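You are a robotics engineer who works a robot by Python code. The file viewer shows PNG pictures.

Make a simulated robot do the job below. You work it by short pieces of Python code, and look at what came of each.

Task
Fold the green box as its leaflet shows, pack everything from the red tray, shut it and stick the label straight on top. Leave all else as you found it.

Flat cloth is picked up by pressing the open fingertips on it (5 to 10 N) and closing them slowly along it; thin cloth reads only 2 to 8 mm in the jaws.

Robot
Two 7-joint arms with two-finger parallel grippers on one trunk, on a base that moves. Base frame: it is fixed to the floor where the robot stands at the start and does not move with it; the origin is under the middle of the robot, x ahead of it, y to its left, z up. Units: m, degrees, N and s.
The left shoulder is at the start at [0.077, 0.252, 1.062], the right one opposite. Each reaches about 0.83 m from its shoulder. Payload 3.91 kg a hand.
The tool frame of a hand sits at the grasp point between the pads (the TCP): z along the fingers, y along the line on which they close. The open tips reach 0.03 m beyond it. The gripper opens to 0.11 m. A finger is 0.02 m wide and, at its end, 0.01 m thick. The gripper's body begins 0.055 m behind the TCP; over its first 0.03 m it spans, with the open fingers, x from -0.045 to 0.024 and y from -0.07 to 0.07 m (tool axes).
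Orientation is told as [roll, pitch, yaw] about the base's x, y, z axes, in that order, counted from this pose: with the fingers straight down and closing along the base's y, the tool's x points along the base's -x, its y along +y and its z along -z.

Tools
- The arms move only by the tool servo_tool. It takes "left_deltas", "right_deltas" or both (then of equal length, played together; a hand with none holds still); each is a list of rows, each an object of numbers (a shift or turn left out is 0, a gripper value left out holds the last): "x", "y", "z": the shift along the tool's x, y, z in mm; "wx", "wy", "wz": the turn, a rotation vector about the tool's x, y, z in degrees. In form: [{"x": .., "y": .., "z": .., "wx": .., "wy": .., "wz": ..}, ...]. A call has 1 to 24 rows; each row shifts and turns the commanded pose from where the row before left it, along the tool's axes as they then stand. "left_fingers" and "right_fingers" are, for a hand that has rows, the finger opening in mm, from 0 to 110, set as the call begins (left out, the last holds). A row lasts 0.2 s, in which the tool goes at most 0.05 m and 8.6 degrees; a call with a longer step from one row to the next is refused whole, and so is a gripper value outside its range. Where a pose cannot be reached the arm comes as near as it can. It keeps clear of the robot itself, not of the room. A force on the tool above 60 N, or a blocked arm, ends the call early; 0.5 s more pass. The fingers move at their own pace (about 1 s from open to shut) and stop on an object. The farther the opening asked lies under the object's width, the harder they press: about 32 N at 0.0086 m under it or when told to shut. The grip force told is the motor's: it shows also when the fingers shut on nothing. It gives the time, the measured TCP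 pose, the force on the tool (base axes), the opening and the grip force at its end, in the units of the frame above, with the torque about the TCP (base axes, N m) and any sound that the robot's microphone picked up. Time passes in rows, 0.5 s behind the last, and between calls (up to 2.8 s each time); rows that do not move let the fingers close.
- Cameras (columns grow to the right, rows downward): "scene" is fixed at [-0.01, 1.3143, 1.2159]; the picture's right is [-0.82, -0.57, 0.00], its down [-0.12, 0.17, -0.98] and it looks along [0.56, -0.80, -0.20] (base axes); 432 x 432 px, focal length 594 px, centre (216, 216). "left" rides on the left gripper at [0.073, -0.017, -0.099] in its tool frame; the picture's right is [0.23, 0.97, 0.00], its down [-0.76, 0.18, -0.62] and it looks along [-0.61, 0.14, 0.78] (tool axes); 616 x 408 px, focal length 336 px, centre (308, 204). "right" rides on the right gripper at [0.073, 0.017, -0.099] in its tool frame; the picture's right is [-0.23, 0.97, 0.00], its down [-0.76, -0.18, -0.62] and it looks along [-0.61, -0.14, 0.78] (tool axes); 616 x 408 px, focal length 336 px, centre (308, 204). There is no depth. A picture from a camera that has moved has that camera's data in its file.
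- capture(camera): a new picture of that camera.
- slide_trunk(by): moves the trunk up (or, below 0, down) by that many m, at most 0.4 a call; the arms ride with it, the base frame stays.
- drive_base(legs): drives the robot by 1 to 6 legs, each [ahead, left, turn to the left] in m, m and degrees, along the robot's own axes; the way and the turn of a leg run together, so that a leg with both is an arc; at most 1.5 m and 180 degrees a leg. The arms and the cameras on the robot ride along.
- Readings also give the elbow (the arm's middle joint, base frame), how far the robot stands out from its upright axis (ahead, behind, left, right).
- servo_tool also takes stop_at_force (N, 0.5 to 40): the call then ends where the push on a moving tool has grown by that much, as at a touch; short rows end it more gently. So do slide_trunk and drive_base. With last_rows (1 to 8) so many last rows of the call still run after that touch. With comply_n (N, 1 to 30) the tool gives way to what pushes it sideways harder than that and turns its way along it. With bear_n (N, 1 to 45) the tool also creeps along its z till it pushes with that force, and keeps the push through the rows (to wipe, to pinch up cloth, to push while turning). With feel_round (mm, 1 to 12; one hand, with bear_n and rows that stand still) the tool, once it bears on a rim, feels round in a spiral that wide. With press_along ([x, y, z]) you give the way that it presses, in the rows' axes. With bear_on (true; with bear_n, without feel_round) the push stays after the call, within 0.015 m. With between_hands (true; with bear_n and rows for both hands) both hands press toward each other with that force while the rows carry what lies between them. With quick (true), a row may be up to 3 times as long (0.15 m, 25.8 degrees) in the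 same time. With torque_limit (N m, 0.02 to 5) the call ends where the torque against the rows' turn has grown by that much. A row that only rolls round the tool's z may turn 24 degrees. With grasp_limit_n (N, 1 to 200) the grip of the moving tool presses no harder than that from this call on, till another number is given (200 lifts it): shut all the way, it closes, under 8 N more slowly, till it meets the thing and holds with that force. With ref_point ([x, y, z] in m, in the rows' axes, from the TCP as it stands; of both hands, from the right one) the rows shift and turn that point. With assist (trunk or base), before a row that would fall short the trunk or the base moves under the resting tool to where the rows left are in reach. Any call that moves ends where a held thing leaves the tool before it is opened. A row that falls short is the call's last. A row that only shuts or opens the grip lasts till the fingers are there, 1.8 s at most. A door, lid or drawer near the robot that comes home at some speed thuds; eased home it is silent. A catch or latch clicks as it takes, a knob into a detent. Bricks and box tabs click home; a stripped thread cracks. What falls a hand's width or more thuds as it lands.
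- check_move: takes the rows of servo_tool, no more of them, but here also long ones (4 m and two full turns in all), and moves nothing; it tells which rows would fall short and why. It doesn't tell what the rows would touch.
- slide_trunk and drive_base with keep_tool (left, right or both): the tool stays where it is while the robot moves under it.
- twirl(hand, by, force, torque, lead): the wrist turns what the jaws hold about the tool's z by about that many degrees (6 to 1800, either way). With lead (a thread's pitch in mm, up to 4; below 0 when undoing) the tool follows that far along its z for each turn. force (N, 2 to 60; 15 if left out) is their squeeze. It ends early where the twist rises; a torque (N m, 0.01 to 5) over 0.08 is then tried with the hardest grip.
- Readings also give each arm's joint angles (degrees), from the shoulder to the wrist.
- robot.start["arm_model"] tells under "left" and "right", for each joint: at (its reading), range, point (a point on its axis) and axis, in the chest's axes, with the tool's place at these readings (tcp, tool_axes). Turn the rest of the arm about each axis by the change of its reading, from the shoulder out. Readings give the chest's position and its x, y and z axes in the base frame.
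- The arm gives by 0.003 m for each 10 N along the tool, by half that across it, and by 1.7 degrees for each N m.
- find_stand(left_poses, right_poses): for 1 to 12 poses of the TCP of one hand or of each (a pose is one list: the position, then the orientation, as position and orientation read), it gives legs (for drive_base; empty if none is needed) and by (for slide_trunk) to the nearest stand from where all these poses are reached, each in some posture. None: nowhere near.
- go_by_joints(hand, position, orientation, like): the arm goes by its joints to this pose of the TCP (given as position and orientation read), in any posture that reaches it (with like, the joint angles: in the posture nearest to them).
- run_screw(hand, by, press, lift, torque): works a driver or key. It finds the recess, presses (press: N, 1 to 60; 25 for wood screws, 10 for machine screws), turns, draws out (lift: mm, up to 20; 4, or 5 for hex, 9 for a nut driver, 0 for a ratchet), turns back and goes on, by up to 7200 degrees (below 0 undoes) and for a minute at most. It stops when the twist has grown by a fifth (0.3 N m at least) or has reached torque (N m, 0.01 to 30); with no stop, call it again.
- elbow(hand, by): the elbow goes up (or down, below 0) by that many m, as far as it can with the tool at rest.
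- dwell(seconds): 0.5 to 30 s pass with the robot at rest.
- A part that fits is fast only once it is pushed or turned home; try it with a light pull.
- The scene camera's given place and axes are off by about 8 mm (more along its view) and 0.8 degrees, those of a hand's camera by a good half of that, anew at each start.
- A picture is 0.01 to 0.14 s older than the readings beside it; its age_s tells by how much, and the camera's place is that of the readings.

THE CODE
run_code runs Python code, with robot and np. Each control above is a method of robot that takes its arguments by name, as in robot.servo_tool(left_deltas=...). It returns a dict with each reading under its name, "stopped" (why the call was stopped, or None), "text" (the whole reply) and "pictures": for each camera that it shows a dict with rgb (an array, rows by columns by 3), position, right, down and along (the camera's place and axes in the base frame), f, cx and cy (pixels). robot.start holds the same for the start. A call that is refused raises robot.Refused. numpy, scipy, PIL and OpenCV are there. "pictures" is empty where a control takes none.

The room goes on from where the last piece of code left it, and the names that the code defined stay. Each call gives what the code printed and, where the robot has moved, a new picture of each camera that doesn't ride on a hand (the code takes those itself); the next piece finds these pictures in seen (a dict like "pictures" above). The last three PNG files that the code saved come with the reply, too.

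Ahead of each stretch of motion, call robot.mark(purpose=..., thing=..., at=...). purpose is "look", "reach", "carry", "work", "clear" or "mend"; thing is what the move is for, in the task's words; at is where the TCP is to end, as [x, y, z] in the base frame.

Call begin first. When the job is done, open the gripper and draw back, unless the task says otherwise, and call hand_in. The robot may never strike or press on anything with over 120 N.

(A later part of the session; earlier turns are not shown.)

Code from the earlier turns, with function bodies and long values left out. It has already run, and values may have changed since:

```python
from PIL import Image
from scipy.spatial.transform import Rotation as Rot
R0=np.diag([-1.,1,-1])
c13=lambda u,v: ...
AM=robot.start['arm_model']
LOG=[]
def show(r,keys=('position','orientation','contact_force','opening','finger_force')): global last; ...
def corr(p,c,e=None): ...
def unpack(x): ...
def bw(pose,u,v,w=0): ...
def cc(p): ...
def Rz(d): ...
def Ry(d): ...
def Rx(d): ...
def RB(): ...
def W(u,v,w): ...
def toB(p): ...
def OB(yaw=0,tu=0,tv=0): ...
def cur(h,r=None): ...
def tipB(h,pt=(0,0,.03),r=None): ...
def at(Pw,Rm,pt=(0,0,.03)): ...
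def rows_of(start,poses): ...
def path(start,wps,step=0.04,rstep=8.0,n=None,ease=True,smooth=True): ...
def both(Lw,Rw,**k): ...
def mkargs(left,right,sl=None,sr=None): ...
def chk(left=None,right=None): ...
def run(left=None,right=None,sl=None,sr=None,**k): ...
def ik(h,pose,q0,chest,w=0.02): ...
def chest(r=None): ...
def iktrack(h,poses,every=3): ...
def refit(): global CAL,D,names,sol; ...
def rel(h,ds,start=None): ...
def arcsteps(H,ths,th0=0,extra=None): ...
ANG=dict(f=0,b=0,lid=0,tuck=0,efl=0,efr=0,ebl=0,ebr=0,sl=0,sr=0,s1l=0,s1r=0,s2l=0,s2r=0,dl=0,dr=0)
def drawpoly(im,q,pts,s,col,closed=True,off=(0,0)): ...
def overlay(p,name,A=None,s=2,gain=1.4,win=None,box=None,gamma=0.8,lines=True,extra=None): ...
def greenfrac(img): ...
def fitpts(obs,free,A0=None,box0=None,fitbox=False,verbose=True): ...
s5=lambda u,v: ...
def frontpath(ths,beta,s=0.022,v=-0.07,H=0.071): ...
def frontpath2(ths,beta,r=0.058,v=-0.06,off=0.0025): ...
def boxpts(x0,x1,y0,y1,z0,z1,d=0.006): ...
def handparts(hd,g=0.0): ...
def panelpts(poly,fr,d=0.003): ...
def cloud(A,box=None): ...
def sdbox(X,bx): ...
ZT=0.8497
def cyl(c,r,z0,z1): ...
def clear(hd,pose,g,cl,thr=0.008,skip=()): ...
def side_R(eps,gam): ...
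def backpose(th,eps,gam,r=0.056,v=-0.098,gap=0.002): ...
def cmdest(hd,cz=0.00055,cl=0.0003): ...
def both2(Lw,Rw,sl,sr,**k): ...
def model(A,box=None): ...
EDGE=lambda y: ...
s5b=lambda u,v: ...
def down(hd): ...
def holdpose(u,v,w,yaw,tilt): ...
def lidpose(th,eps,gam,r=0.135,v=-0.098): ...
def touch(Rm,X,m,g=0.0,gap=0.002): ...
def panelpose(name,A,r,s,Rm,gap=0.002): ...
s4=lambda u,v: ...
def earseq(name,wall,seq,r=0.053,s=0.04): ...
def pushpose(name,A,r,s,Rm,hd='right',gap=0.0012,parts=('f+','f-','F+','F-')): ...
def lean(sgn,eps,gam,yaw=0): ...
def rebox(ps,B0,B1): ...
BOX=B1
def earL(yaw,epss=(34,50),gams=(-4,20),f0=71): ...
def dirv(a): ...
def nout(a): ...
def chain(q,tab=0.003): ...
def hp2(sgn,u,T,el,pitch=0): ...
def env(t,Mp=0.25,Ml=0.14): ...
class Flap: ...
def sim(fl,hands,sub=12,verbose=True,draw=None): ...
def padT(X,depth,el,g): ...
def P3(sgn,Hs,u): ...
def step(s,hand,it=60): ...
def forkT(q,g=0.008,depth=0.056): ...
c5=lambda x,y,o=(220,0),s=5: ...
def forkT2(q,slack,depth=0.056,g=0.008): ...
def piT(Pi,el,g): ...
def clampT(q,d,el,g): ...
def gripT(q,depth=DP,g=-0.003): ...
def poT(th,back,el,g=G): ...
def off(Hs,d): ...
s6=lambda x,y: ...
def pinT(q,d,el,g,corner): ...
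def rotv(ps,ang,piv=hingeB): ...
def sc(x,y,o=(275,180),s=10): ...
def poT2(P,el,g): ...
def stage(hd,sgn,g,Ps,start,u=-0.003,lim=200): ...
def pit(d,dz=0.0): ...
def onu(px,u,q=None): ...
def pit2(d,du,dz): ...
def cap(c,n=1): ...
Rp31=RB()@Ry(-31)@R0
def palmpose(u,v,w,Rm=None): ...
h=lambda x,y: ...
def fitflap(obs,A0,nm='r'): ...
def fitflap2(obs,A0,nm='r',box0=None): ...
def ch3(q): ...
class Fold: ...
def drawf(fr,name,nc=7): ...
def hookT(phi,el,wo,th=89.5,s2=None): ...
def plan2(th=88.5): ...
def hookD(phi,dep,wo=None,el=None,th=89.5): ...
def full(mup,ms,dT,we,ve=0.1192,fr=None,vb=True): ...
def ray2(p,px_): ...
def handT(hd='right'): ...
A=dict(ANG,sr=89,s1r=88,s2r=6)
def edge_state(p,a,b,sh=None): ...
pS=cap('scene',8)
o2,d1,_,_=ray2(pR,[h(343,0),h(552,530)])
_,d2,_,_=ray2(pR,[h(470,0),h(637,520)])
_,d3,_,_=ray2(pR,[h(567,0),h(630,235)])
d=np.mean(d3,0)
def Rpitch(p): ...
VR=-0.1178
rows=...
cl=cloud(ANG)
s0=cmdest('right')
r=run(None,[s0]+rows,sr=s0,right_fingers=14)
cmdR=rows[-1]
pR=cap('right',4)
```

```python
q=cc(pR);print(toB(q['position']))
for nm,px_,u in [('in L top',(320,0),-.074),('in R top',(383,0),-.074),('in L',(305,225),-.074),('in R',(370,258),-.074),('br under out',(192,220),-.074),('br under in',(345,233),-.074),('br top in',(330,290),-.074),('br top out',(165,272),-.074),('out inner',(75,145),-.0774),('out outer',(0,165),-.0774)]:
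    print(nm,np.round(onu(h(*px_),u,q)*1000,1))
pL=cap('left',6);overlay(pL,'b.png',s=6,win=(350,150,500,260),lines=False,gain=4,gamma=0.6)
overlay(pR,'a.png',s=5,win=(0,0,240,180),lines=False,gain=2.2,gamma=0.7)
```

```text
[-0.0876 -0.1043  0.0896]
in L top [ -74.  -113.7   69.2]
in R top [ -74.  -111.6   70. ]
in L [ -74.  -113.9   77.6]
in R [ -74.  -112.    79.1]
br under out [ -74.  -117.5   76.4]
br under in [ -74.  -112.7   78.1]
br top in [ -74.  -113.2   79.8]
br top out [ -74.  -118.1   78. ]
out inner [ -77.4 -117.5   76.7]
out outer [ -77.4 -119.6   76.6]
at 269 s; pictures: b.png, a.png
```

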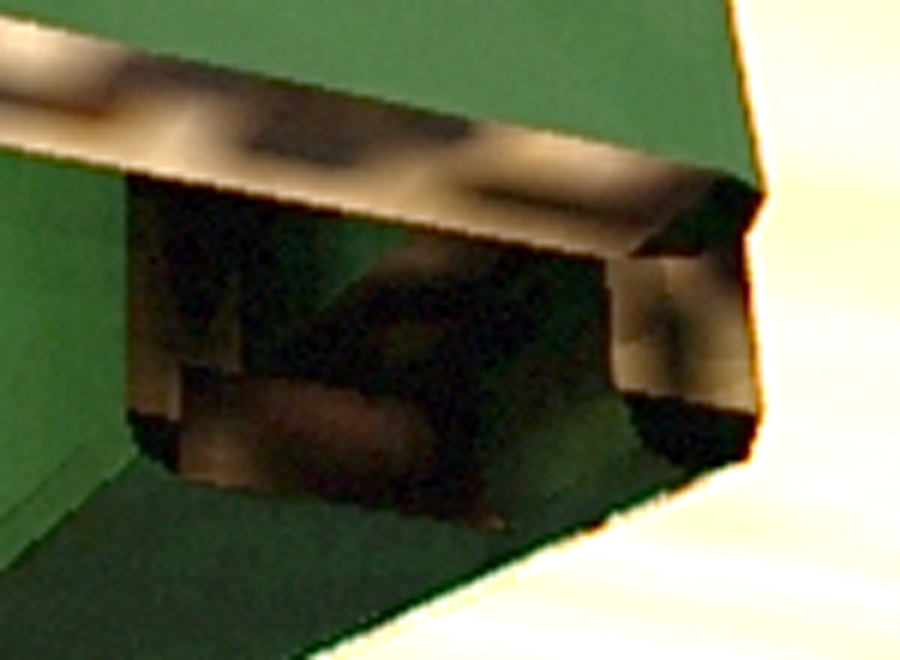

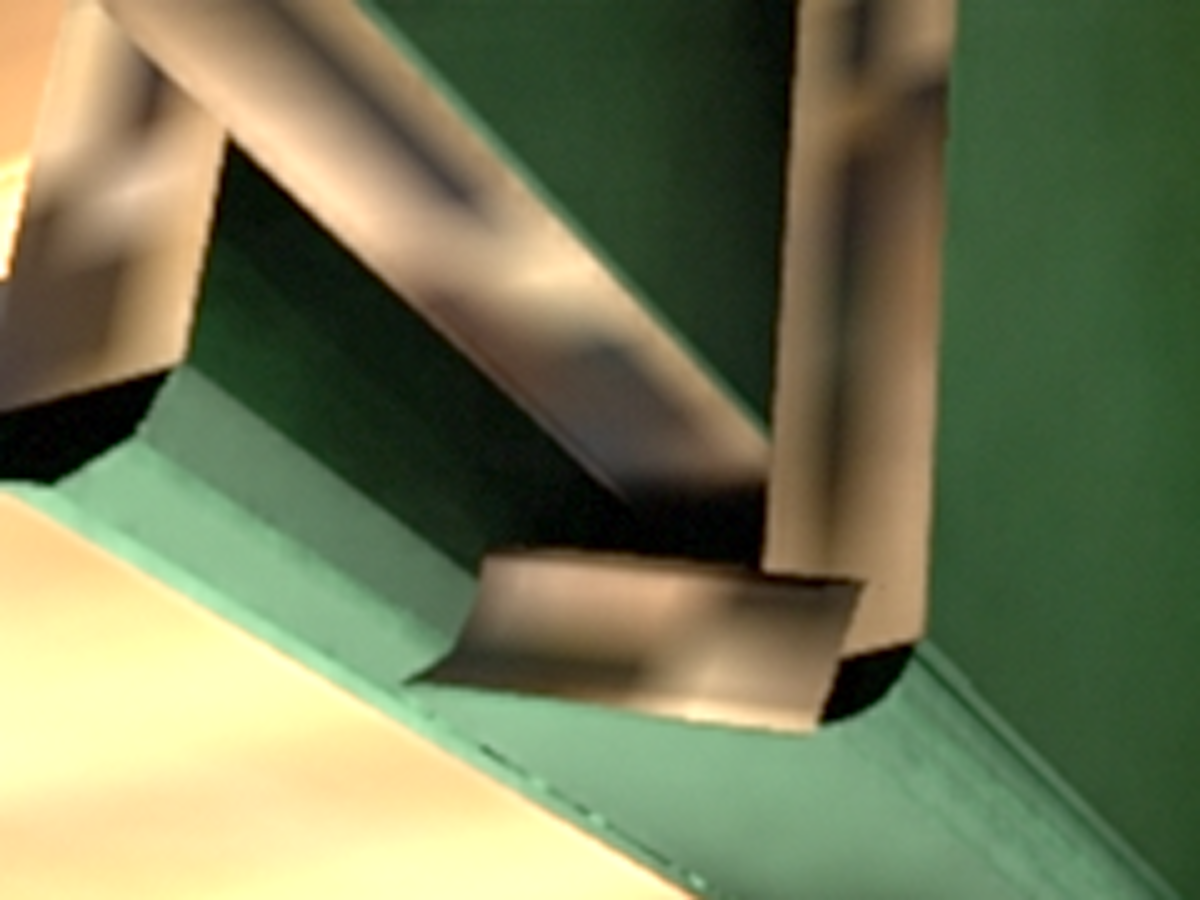

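```python
c6=lambda x,y:c5(x,y,(350,150),6)
q=cc(pL);print(toB(q['position']))
pts=[onu(c6(*p_),-0.074,q)*1000 for p_ in [(180,370),(400,395),(180,470),(505,528),(128,180),(128,410)]]
print(np.round(pts,1))
for a,b in ((0,1),(2,3),(4,5)): d=pts[b]-pts[a];print(np.degrees(np.arctan2(d[2],d[1])))
pts=[onu(c6(*p_),-0.08,q)*1000 for p_ in [(0,150),(630,255)]];d=pts[1]-pts[0];print('front wall top',np.degrees(np.arctan2(d[2],d[1])))
Ls=[p for p in LOG if p['cam']=='left'][-8:]
ims=[overlay(p,None,s=3,win=(350,150,500,260),lines=False,gain=4,gamma=0.6) for p in Ls]
Image.fromarray(np.vstack([np.hstack(ims[:4]),np.hstack(ims[4:])])).save('a.png')
```

```text
[-0.0992  0.1016  0.0868]
[[-74.  111.5  75.2]
 [-74.  114.9  74.9]
 [-74.  111.6  76.7]
 [-74.  116.5  76.7]
 [-74.  110.6  72.3]
 [-74.  110.8  75.9]]
-4.069259806173829
0.15142185249835982
87.94700370444177
front wall top -1.8151665161306538
at 269 s; pictures: a.png
```

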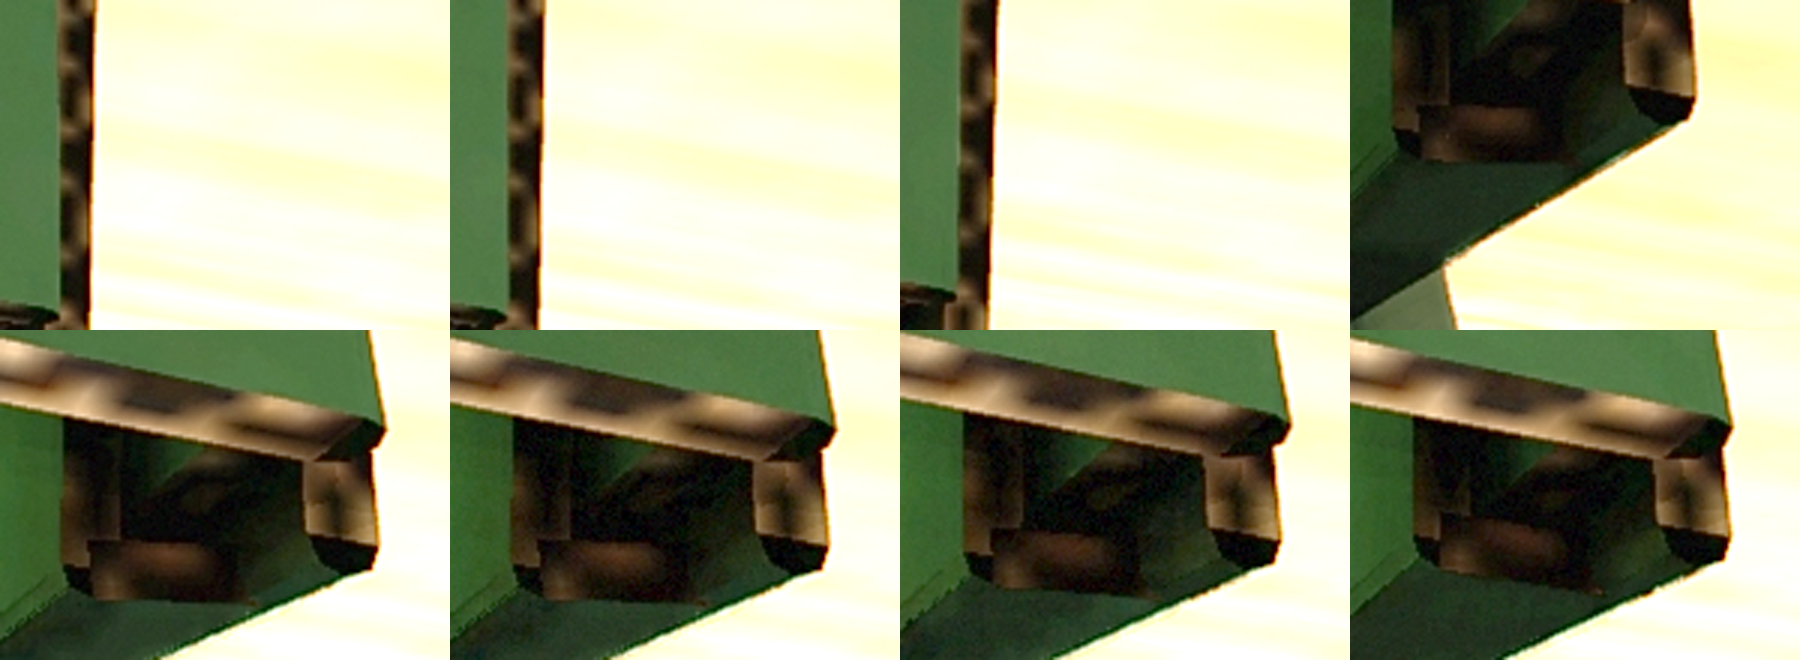

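```python
s0=cur('right');pm_=toB(s0[0]+s0[1]@[0.024,0,-0.055]);print(pm_)
rows=[palmpose(-0.029,-0.1175,0.0805)]
r=run(None,rows,sr=s0,right_fingers=10.5)
r=robot.servo_tool(right_deltas=[{'x':0.0}]*5,bear_n=35,press_along=down('right'));show(r);print(r['text'][-400:])
s0=cur('right');print('palm',toB(s0[0]+s0[1]@[0.024,0,-0.055]))
pR=cap('right',4)
overlay(pR,'a.png',s=4,win=(0,0,308,220),lines=False,gain=2.2,gamma=0.7)
```

```text
[-0.0332 -0.1189  0.0829]
t 269.3 stopped None
  left [0.513, 0.1508, 0.8873] [-0.5, -28.6, 4.2] [-0.4, 0.5, 37.4] 0.0092 12.5 q [126.0, 21.1, -126.5, 126.4, -128.8, 69.6, -58.0] elb [0.4578, 0.3991, 1.2222]
  right [0.5356, -0.0829, 0.894] [-0.3, -31.1, 4.5] [0.6, 0.5, 1.0] 0.0107 0.5 q [112.8, 37.8, -111.9, 127.3, -136.6, 73.9, -83.5] elb [0.4195, -0.382, 1.1555]
   ["right joints allow a turn about the tool's z of: [300.0, -120.0]", 'stops so far: 1, the hardest at 104 N']
   right err mm [-1.2  0.5 -1.4] deg [-0.2 -0.1  0.1] tipB [ 0.0342 -0.1171  0.0186] F_B [0.6 0.5 1. ]
t 270.4 stopped None
  left [0.5129, 0.1507, 0.8873] [-0.4, -28.6, 4.2] [4.2, 0.2, 38.1] 0.0092 12.0 q [125.9, 21.0, -126.5, 126.1, -128.7, 69.5, -58.2] elb [0.4613, 0.4023, 1.2227]
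  right [0.5359, -0.0824, 0.8883] [0.2, -29.8, 3.7] [-1.6, -3.9, 35.3] 0.0114 0.7 q [111.9, 37.6, -111.8, 126.1, -136.0, 73.0, -83.8] elb [0.4198, -0.3833, 1.1522]
   ["right joints allow a turn about the tool's z of: [300.0, -120.0]", 'stops so far: 1, the hardest at 104 N']
ght_elbow: [0.4198, -0.3833, 1.1522]
right joints allow a turn about the tool's z of: [300.0, -120.0]
trunk travel left (down, up): [-0.431, 0.083]
robot x, y, heading: [0.0878, 0.0522, -0.5]
stands out: [0.474, 0.28, 0.421, 0.506]
chest position: [0.1194, 0.053, 1.1783]
chest axes: [[0.9192, -0.0048, -0.3938], [0.0054, 1.0, 0.0003], [0.3938, -0.0024, 0.9192]]
stops so far: 1, the hardest at 104 N
palm [-0.0291 -0.1163  0.0744]
at 270 s; pictures: scene, a.png
```

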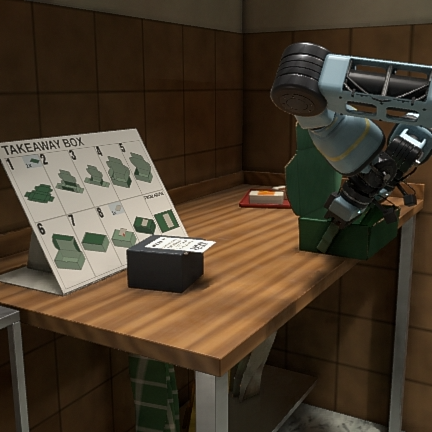

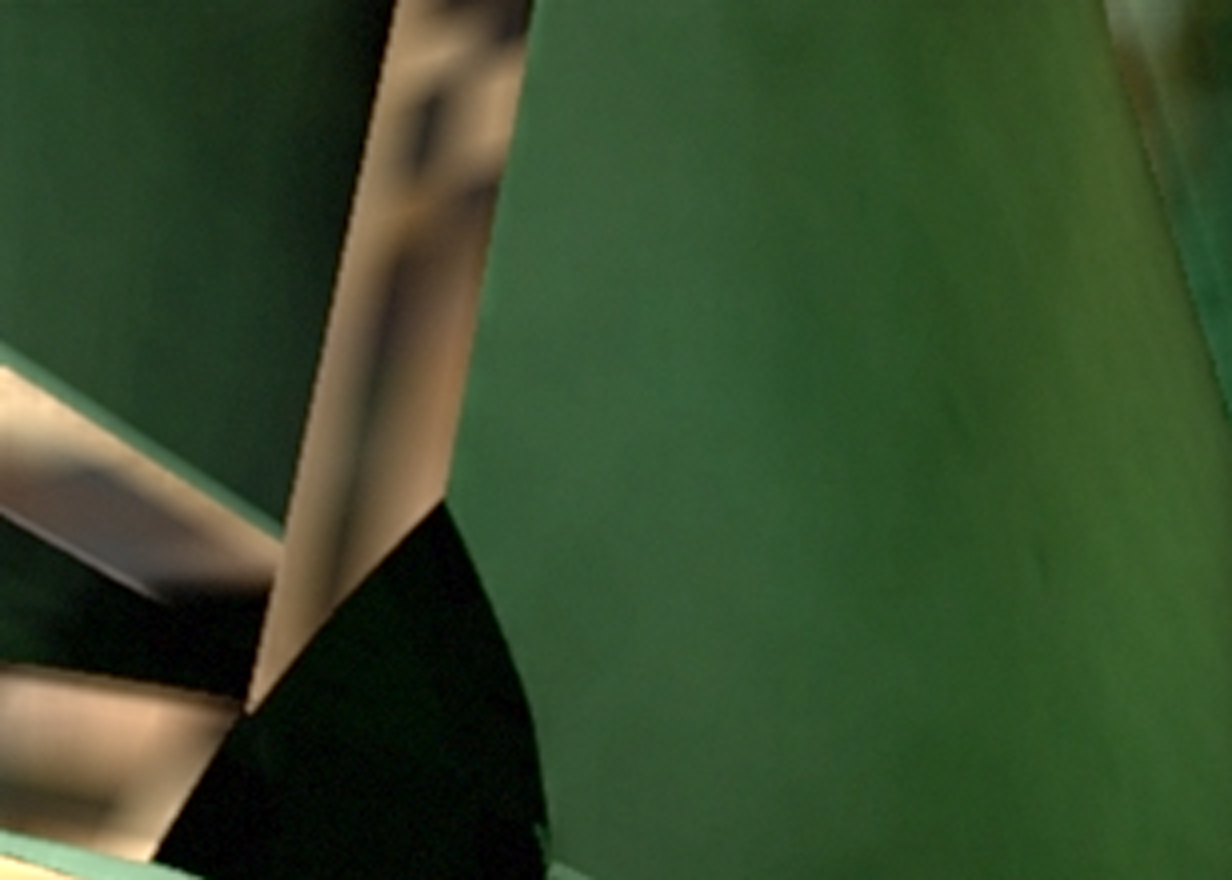

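```python
print(r['right_ft_torque'],r['left_ft_torque'],r.get('right_mean force'))
pR=cap('right',6);pS=cap('scene',6);q=cc(pR);print(toB(q['position']))
c4=lambda x,y:c5(x,y,(0,0),4)
pts=[onu(c4(*p_),-0.074,q)*1000 for p_ in [(0,665),(240,700),(0,828),(150,858)]]
for a,b in ((0,1),(2,3)): d=pts[b]-pts[a];print(np.degrees(np.arctan2(d[2],d[1])))
overlay(pR,'a.png',s=2,lines=False,gain=2.2,gamma=0.7);overlay(pS,'b.png',s=8,win=(290,170,420,270),lines=False,gain=2.0,gamma=0.6)
```

```text
[-0.02, 1.52, 0.13] [0.03, 1.75, -0.03] [-1.44, -1.91, 19.06]
[-0.0821 -0.1025  0.0824]
19.92032545035099
20.37066981148269
at 270 s; pictures: a.png, b.png
```

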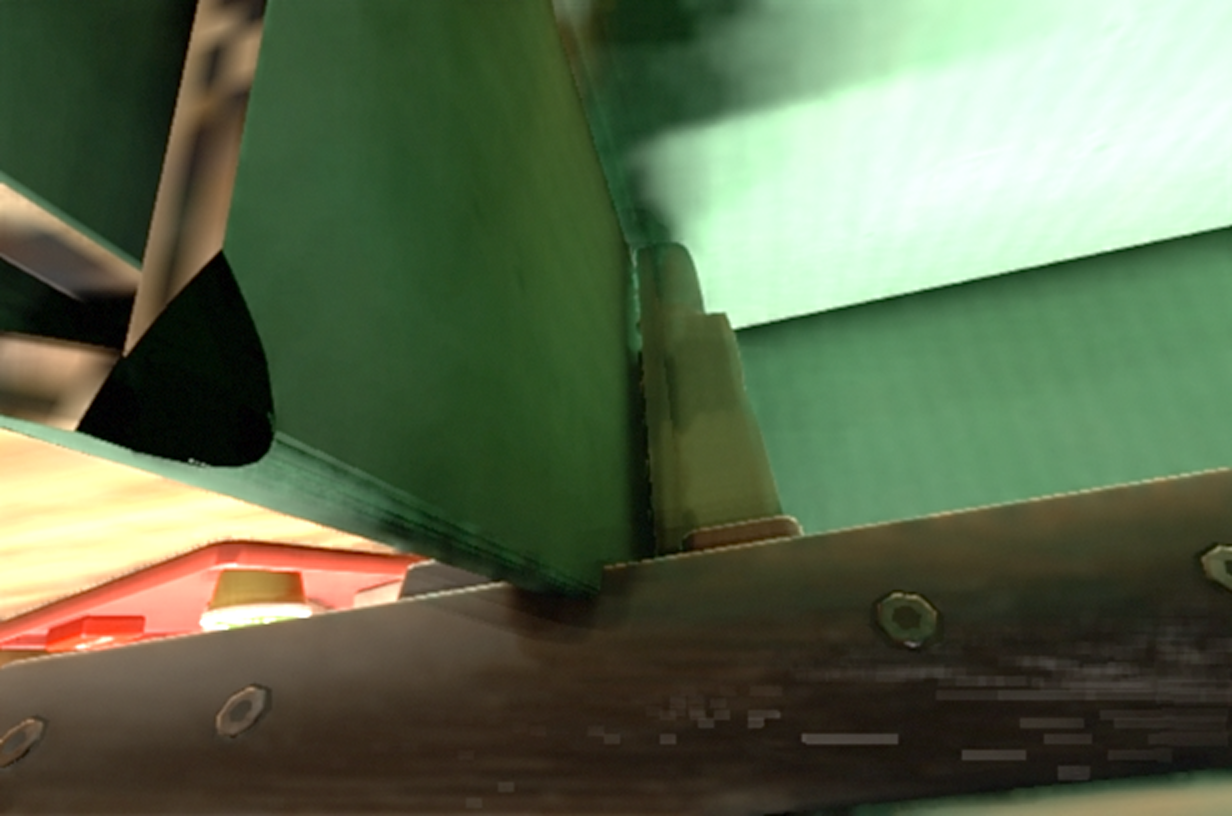

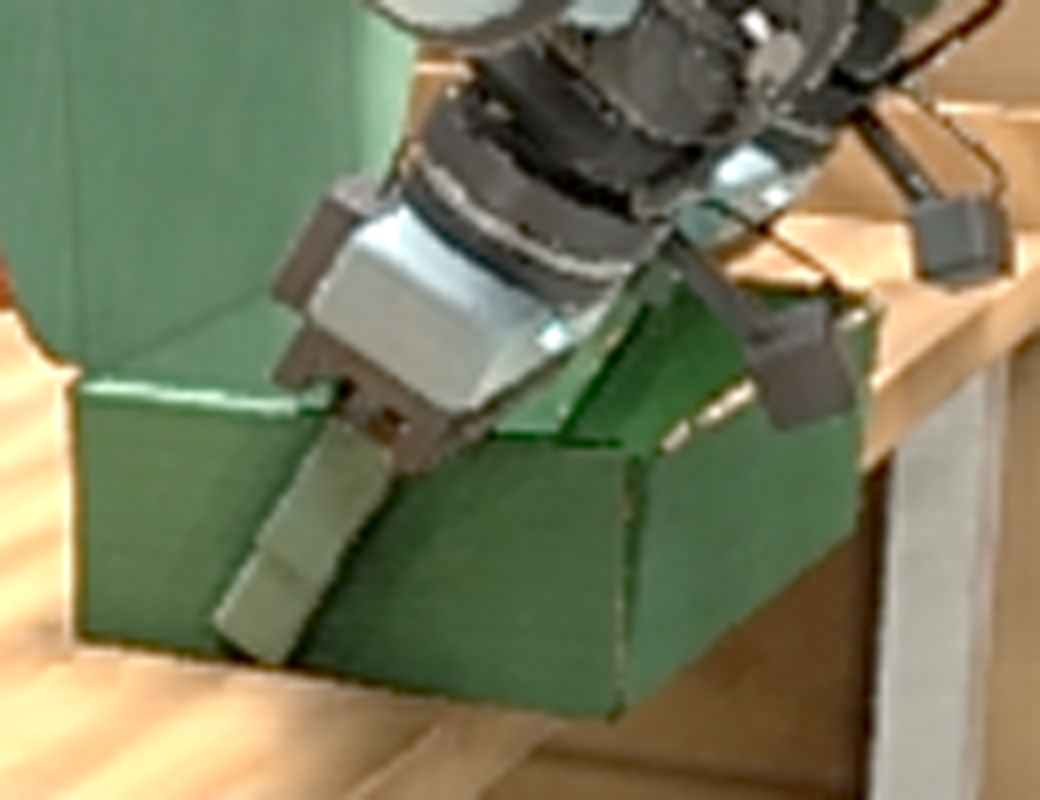

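```python
pR=cap('right',16)
Rs=[p for p in LOG if p['cam']=='right']
ims=[overlay(p,None,s=7,win=(260,0,345,135),lines=False,gain=2.5,gamma=0.7) for p in (Rs[-5],Rs[-4],pR)]
Image.fromarray(np.hstack(ims)).save('a.png')
overlay(pR,'b.png',s=7,win=(260,0,345,135),gain=2.5,gamma=0.7)
```

```text
at 270 s; pictures: a.png, b.png
```

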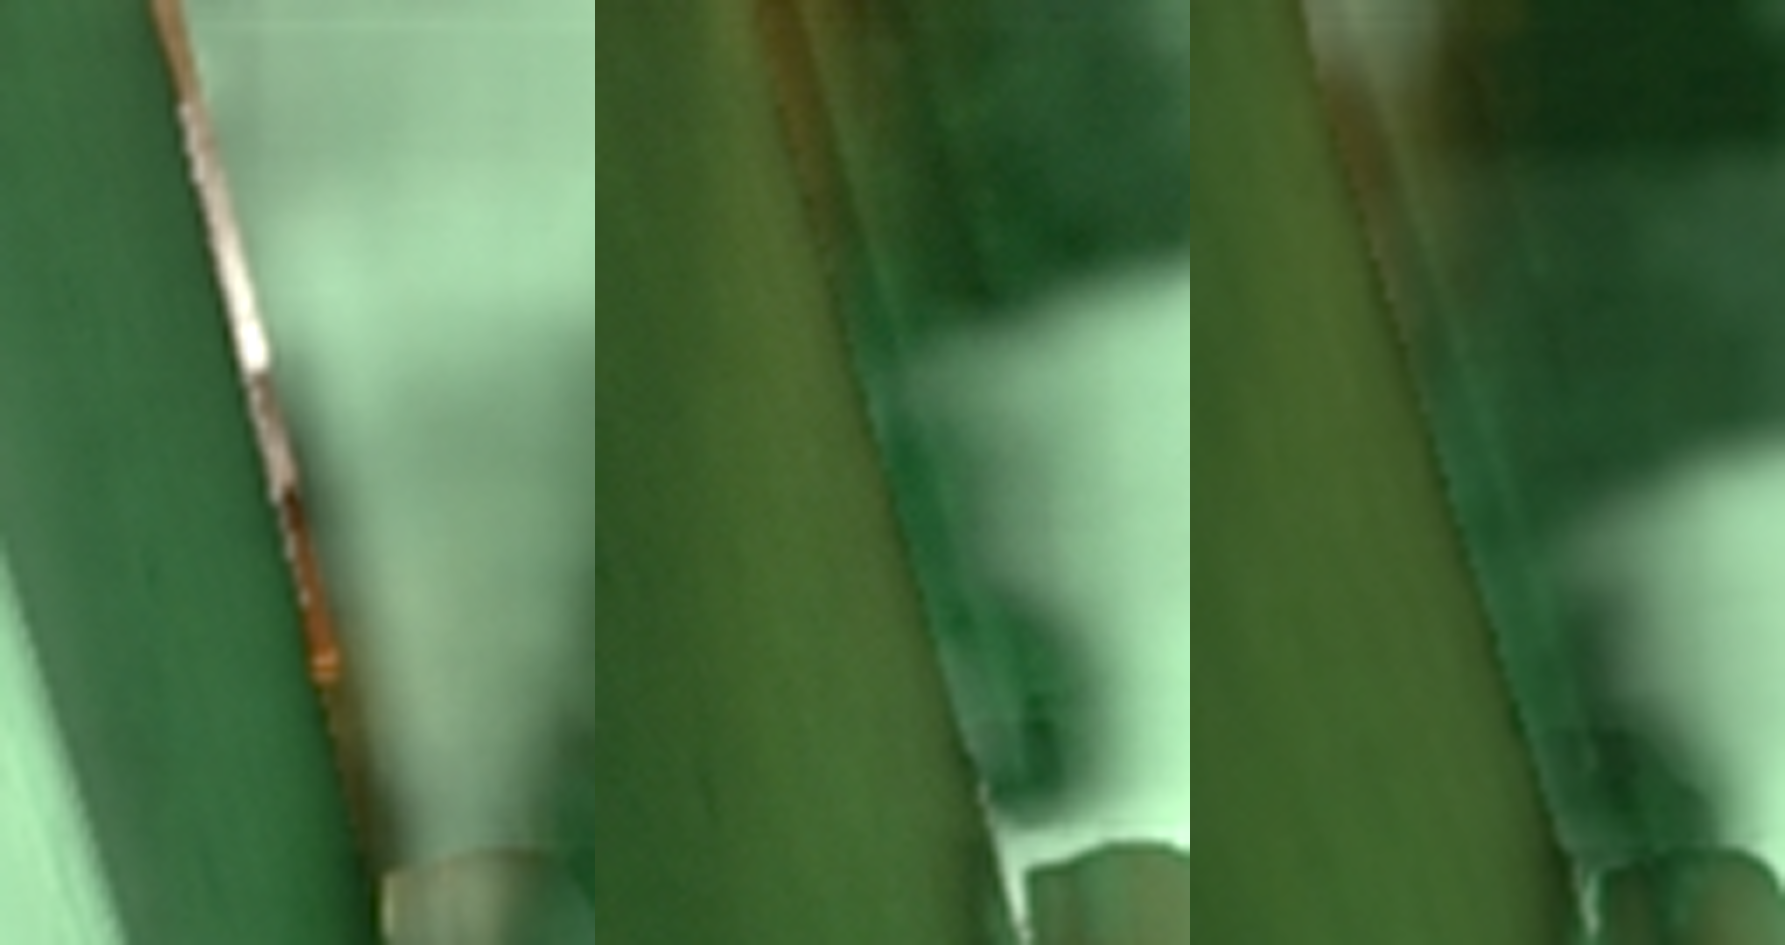

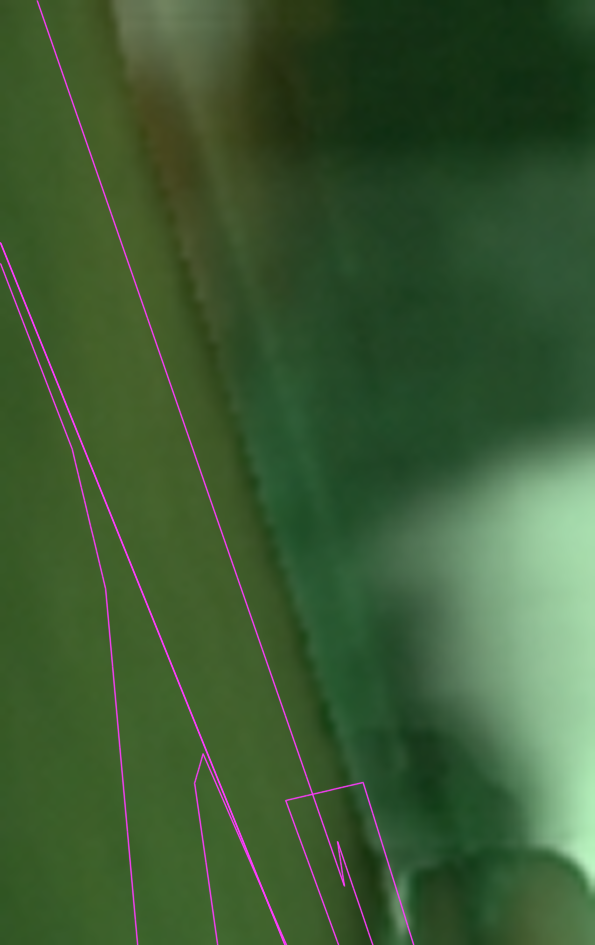

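```python
r=robot.dwell(seconds=6);show(r);print(r['right_mean force'],r['right_ft_torque'])
s0=cur('right');print('palm',toB(s0[0]+s0[1]@[0.024,0,-0.055]))
pR=cap('right',4);overlay(pR,'a.png',s=2,lines=False,gain=2.2,gamma=0.7)
```

```text
t 276.4 stopped None
  left [0.5126, 0.151, 0.8873] [-0.4, -28.7, 4.3] [0.6, 1.0, 36.1] 0.0092 12.1 q [125.9, 21.0, -126.5, 126.2, -128.6, 69.6, -58.1] elb [0.4613, 0.4023, 1.2227]
  right [0.536, -0.082, 0.888] [0.4, -29.4, 3.9] [-1.4, -3.2, 31.9] 0.0113 0.4 q [112.0, 37.6, -111.7, 125.9, -135.4, 72.8, -84.1] elb [0.4198, -0.3833, 1.1522]
   ['stops so far: 1, the hardest at 104 N']
[-2.36, -4.03, 32.01] [0.02, 1.42, 0.11]
palm [-0.0287 -0.1163  0.0744]
at 276 s; pictures: scene, a.png
```

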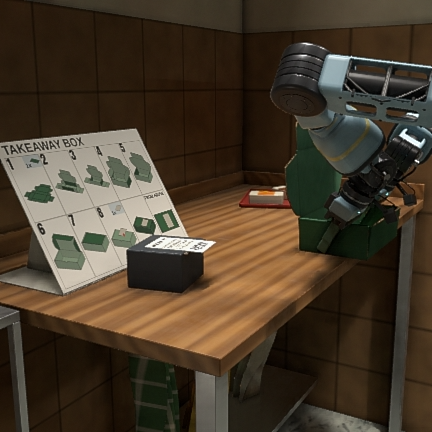

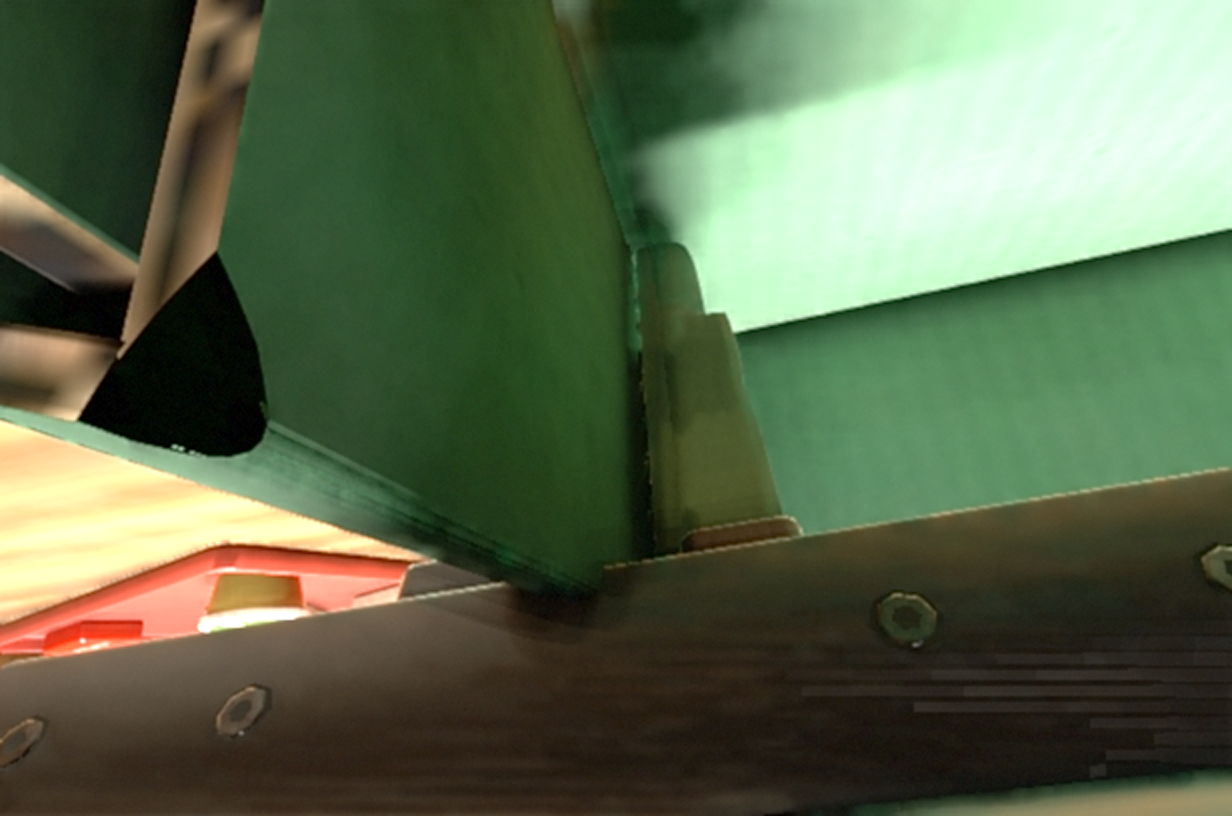

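```python
r=robot.servo_tool(right_deltas=[{'x':0.0}]*8,right_fingers=0,bear_n=33,press_along=down('right'));show(r);print(r['right_ft_torque'])
s0=cur('right');print('palm',toB(s0[0]+s0[1]@[0.024,0,-0.055]))
pR=cap('right',4);overlay(pR,'a.png',s=2,lines=False,gain=2.2,gamma=0.7)
```

```text
t 278.6 stopped None
  left [0.5125, 0.1511, 0.8873] [-0.4, -28.6, 4.3] [1.3, 1.3, 37.2] 0.0092 12.1 q [125.9, 21.0, -126.5, 126.2, -128.6, 69.6, -58.1] elb [0.4613, 0.4023, 1.2227]
  right [0.5361, -0.0826, 0.8879] [0.0, -29.2, 3.9] [-0.2, -2.8, 31.9] 0.0087 32.1 q [112.0, 37.5, -111.8, 125.8, -135.1, 73.2, -84.2] elb [0.4193, -0.3802, 1.1505]
   ["right joints allow a turn about the tool's z of: [300.0, -120.0]", 'stops so far: 1, the hardest at 104 N']
[-0.2, 1.47, -0.1]
palm [-0.0286 -0.1165  0.0745]
at 279 s; pictures: scene, a.png
```

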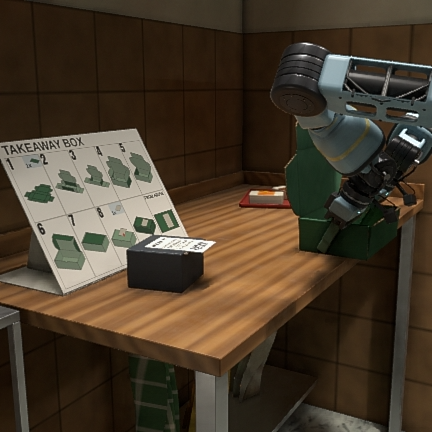

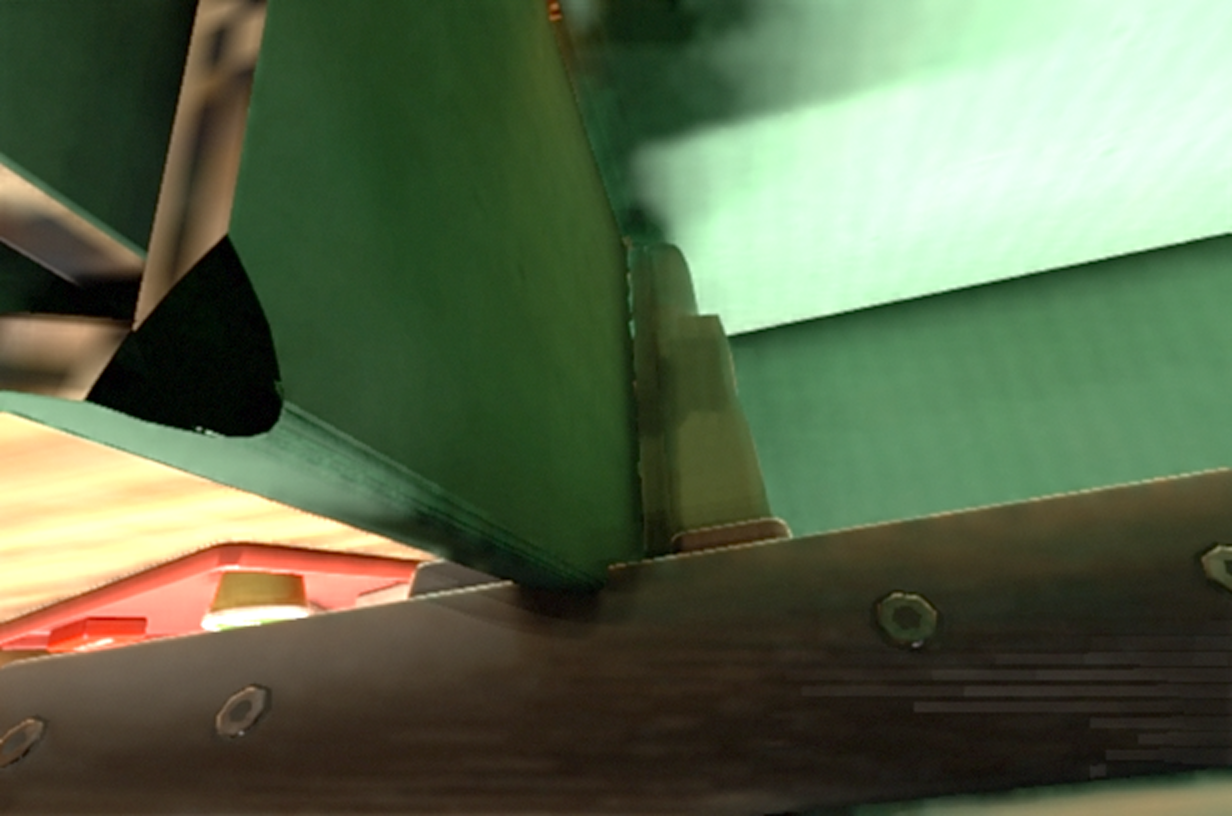

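```python
r=robot.servo_tool(right_deltas=[{'x':0.0}]*10,right_fingers=0,grasp_limit_n=4,bear_n=38,press_along=down('right'));show(r);print(r['right_ft_torque'])
s0=cur('right');print('palm',toB(s0[0]+s0[1]@[0.024,0,-0.055]))
pR=cap('right',4);overlay(pR,'a.png',s=2,lines=False,gain=2.2,gamma=0.7)
```

```text
t 280.8 stopped None
  left [0.5124, 0.1512, 0.8873] [-0.4, -28.6, 4.3] [2.1, 0.3, 35.9] 0.0092 11.9 q [125.9, 21.0, -126.5, 126.1, -128.6, 69.6, -58.1] elb [0.4613, 0.4023, 1.2227]
  right [0.5363, -0.0832, 0.8874] [-0.1, -29.1, 4.0] [-1.3, -4.9, 37.1] 0.0099 5.6 q [111.9, 37.2, -111.8, 125.6, -135.0, 73.3, -84.2] elb [0.4194, -0.378, 1.1517]
   ["right joints allow a turn about the tool's z of: [300.0, -120.0]", 'heard: click, click', 'stops so far: 1, the hardest at 104 N']
[-0.23, 1.51, 0.01]
palm [-0.0283 -0.1171  0.0741]
at 281 s; pictures: scene, a.png
```

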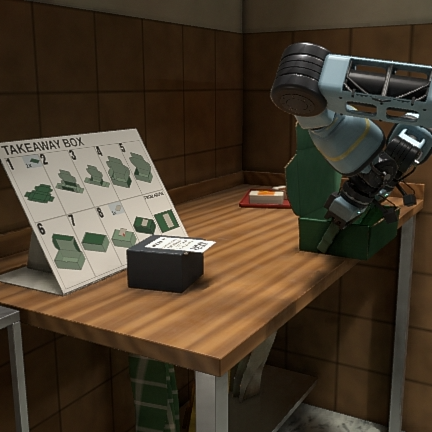

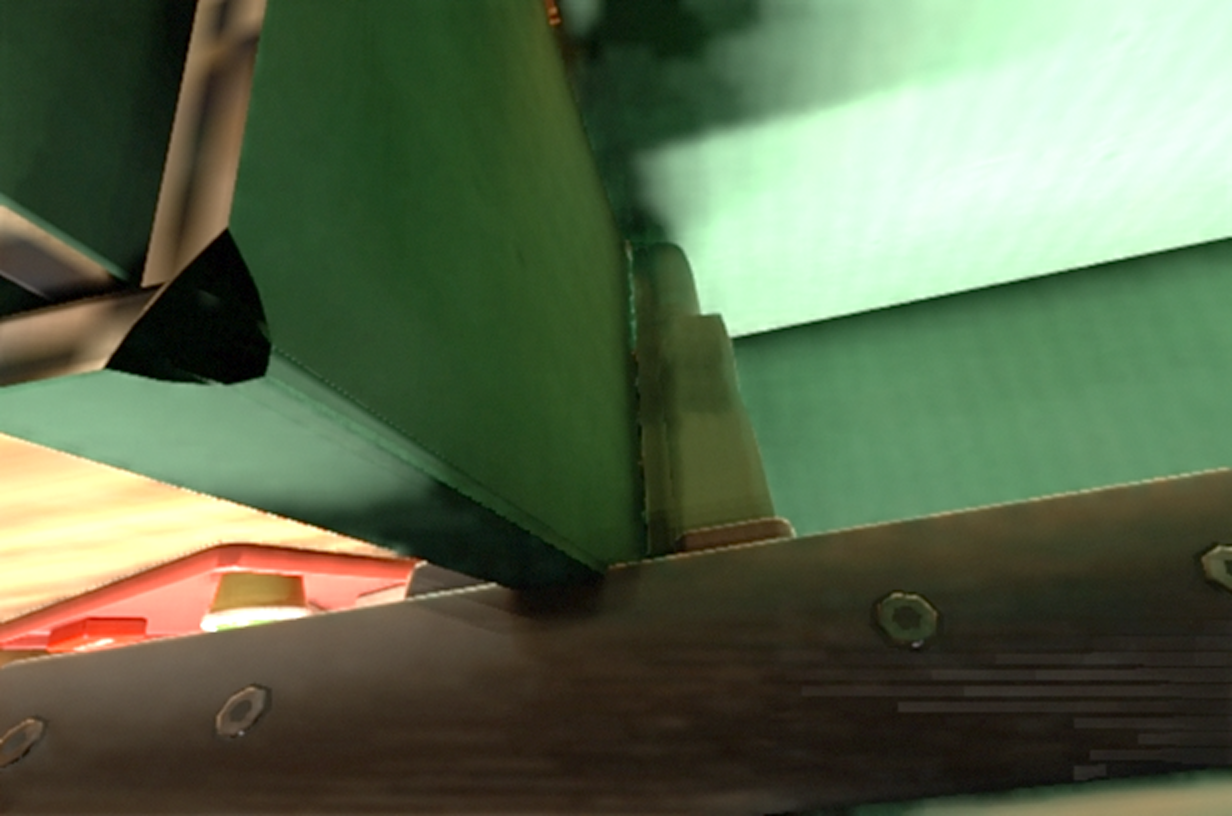

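```python
q=cc(pR);pts=[onu(h(*p_),-0.074,q)*1000 for p_ in [(0,317),(160,284),(0,386),(105,367)]]
for a,b in ((0,1),(2,3)): d=pts[b]-pts[a];print('right tilt',np.degrees(np.arctan2(d[2],d[1])))
robot.mark(purpose='work',thing='left inner wall of the green box: press its top down',at=[float(x) for x in cur('left')[0]])
r=robot.servo_tool(left_deltas=[{'x':0.0}]*8,left_fingers=0,grasp_limit_n=4,bear_n=38,press_along=down('left'));show(r);print(r['left_ft_torque'])
s0=cur('left');print('palm',toB(s0[0]+s0[1]@[0.024,0,-0.055]))
pL=cap('left',6);overlay(pL,'b.png',s=6,win=(350,150,500,260),lines=False,gain=4,gamma=0.6)
```

```text
right tilt 1.9533101684861471
right tilt 2.2909659152230506
t 282.6 stopped None
  left [0.5124, 0.1512, 0.8872] [-0.6, -28.7, 4.5] [1.0, 2.2, 37.1] 0.0097 4.6 q [125.9, 21.1, -126.5, 126.2, -128.7, 69.6, -57.9] elb [0.4573, 0.4, 1.2206]
  right [0.5364, -0.0831, 0.8874] [-0.1, -29.1, 4.0] [-1.5, -5.8, 37.5] 0.0099 5.8 q [111.9, 37.3, -111.7, 125.6, -135.0, 73.3, -84.3] elb [0.4194, -0.378, 1.1517]
   ["left joints allow a turn about the tool's z of: [130.0, -280.0]", 'stops so far: 1, the hardest at 104 N']
[-0.02, 1.82, 0.07]
palm [-0.0348  0.1185  0.0742]
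at 283 s; pictures: scene, b.png
```

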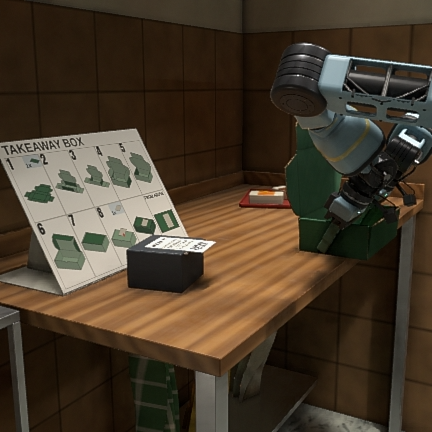

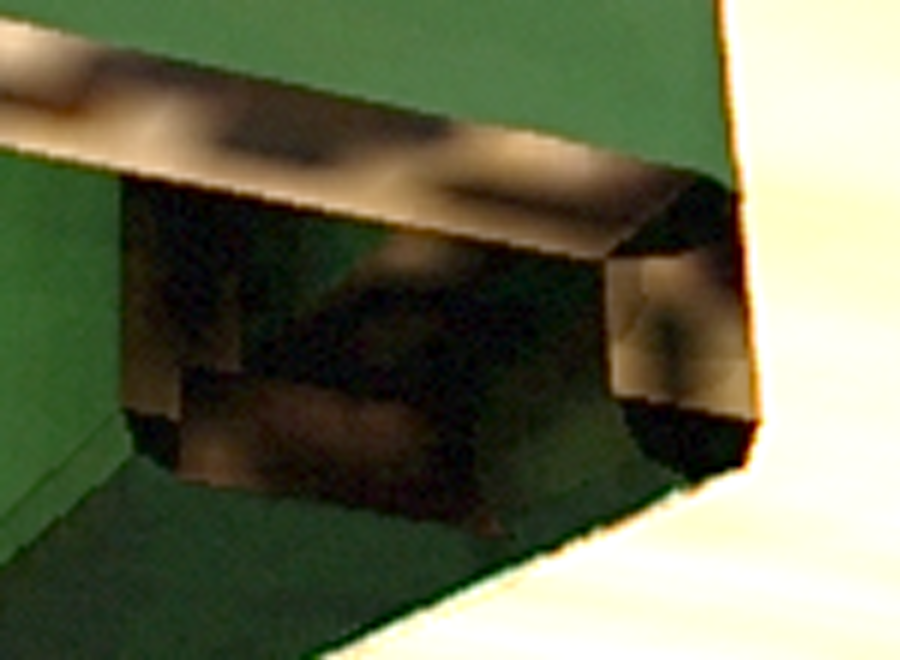

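```python
def lidframe(lam,b=88.0,box=None):
    box=BOX if box is None else box
    Rb=Rz(np.degrees(box[2]));U,V,Z=Rb.T;O=np.array([box[0],box[1],box[3]])
    Oh=O+U*(0.078+0.0725*np.cos(np.radians(b)))+Z*(0.0015+0.0725*np.sin(np.radians(b)))
    l=np.radians(lam);return Oh,-U*np.sin(l)+Z*np.cos(l),-U*np.cos(l)-Z*np.sin(l),V
def mkR(z,x): x=x-z*(x@z);x/=np.linalg.norm(x);return np.column_stack([x,np.cross(z,x),z])
def dustpose(sgn,al,lam,r=0.040,s=0.095,psi=60,back=0,up=1,b=88.0,box=None):
    Oh,es,n,V=lidframe(lam,b,box);a=np.radians(al);p=np.radians(psi);er=sgn*V*np.cos(a)+n*np.sin(a)
    z=-(er*np.sin(p)+es*np.cos(p));return at(Oh+sgn*V*0.1097+er*r+es*s-z*back,mkR(z,up*es))
def tuckpose(tau,lam,sgn=-1,r=0.036,v=0.06,psi=45,back=0,up=1,b=88.0,box=None):
    Oh,es,n,V=lidframe(lam,b,box);a=np.radians(tau);p=np.radians(psi);er=es*np.cos(a)+n*np.sin(a)
    z=-(er*np.cos(p)+sgn*V*np.sin(p));return at(Oh+es*0.1483+er*r+sgn*V*v-z*back,mkR(z,-up*sgn*V))
def bestik(hd,pose,ch,n=14,seed=0):
    lo,hi=np.array(AM[hd]['range']).T;rg=np.random.default_rng(seed);out=[]
    for i in range(n):
        q0=np.array([100,45,-90,110,-90,70,0.])+rg.normal(size=7)*[25,20,30,15,60,30,110]
        q,e,er,el=ik(hd,pose,q0,ch)
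        if e<0.002 and er<1: out.append((min((q-lo).min(),(hi-q).min()),q,el))
    return sorted(out,key=lambda x:-x[0])
def chainik(hd,poses,q0,ch):
    lo,hi=np.array(AM[hd]['range']).T;q=q0;out=[]
    for ps in poses:
        q,e,er,el=ik(hd,ps,q,ch);out.append((q,e,er,el,min((q-lo).min(),(hi-q).min())))
    return out
c0,ax0=chest()
for D in (0.43,0.47,0.51):
    bx=np.array([0.0878+D,0.045,0.0,ZT]);ch=(c0,ax0);print('=== D',D)
    for nm,hd,ps in [('tuck','right',[tuckpose(t,0,box=bx) for t in (0,30,60,90,115)]),
                     ('dustR','right',[dustpose(-1,a,l,box=bx) for a,l in ((0,0),(30,0),(60,0),(94,0),(94,20),(92,40))]),
                     ('dustL','left',[dustpose(1,a,l,box=bx) for a,l in ((0,0),(30,0),(60,0),(94,0),(94,20),(92,40))])]:
        B=bestik(hd,ps[0],ch,n=10);best=None
        for m,q,el in B[:6]:
            o=chainik(hd,ps,q,ch);sc=min(x[4] for x in o)-1000*max(x[1] for x in o)
            if best is None or sc>best[0]: best=(sc,o)
        if best is None: print(nm,'none');continue
        print(nm,'margin %.0f'%best[0])
        for x in (best[1][0],best[1][3],best[1][-1]): print('   ',np.round(x[0]),round(x[1],3),np.round(x[3],2))
```

```text
=== D 0.43
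tuck margin 7
    [120.  42. -84.  96. 124. -63. 141.] 0.0 [ 0.4  -0.4   1.21]
    [ 69.  55. -63. 137.  -7. -31. 160.] 0.0 [ 0.3  -0.46  1.03]
    [ 38.  39. -37. 127. -31.  -4. 143.] 0.0 [ 0.23 -0.39  0.91]
dustR margin -52
    [ 146.   43. -147.   96.   11.   48. -109.] 0.0 [ 0.36 -0.42  1.29]
    [ 143.   20. -126.  139.   38.  -89.  -47.] 0.0 [ 0.42 -0.29  1.31]
    [ 142.  -23. -147.  136.   43. -115.   -0.] 0.052 [ 0.41 -0.06  1.29]
dustL margin -24
    [ 79.  49. -48.  97. 117. -69. 125.] 0.0 [0.34 0.54 1.05]
    [ 29. -23. -24. 142. -33. -91. 172.] 0.024 [0.19 0.16 0.87]
    [-13. -23. -22. 131.  34.   3. 116.] 0.0 [-0.02  0.17  0.91]
=== D 0.47
tuck margin 14
    [118.  37. -81.  85. 123. -68. 136.] 0.0 [ 0.42 -0.38  1.2 ]
    [ 66.  50. -56. 130.   5. -26. 147.] 0.0 [ 0.31 -0.44  1.01]
    [ 43.  36. -38. 119. -15.  -1. 129.] 0.0 [ 0.25 -0.38  0.92]
dustR margin -0
    [110.  51. -92.  85. -34.  59. -76.] 0.0 [ 0.37 -0.44  1.16]
    [ 149.   16. -134.  132.   39.  -77.  -45.] 0.0 [ 0.41 -0.27  1.34]
    [  91.   28. -121.  127.  -45. -115.  -74.] 0.0 [ 0.41 -0.33  1.04]
dustL margin -25
    [ 87.  46. -56.  87. 122. -69. 119.] 0.0 [0.37 0.53 1.07]
    [ 34. -23. -18. 135. -29. -89. 172.] 0.025 [0.22 0.17 0.88]
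    [ -4. -23. -17. 127. -20.  -3. 172.] 0.005 [0.02 0.17 0.89]
=== D 0.51
tuck margin 22
    [115.  31. -76.  73. 121. -74. 131.] 0.0 [ 0.44 -0.35  1.19]
    [ 66.  45. -52. 122.  17. -23. 134.] 0.0 [ 0.32 -0.42  1.  ]
    [ 50.  35. -40. 111.   0.   2. 117.] 0.0 [ 0.28 -0.37  0.93]
dustR margin -0
    [109.  44. -90.  72. -34.  64. -79.] 0.0 [ 0.39 -0.41  1.15]
    [ 150.   14. -137.  125.   39.  -70.  -47.] 0.0 [ 0.41 -0.26  1.35]
    [ 103.   23. -129.  122.  -33. -115.  -62.] 0.0 [ 0.44 -0.31  1.09]
dustL margin -0
    [108.  44. -88.  74. -36.  62. -76.] 0.0 [0.4  0.51 1.15]
    [ 150.   12. -137.  124.   41.  -70.  -45.] 0.0 [0.42 0.35 1.35]
    [ 100.   22. -125.  121.  -34. -115.  -65.] 0.0 [0.44 0.41 1.08]
at 283 s; pictures: none, as the robot has not moved
```

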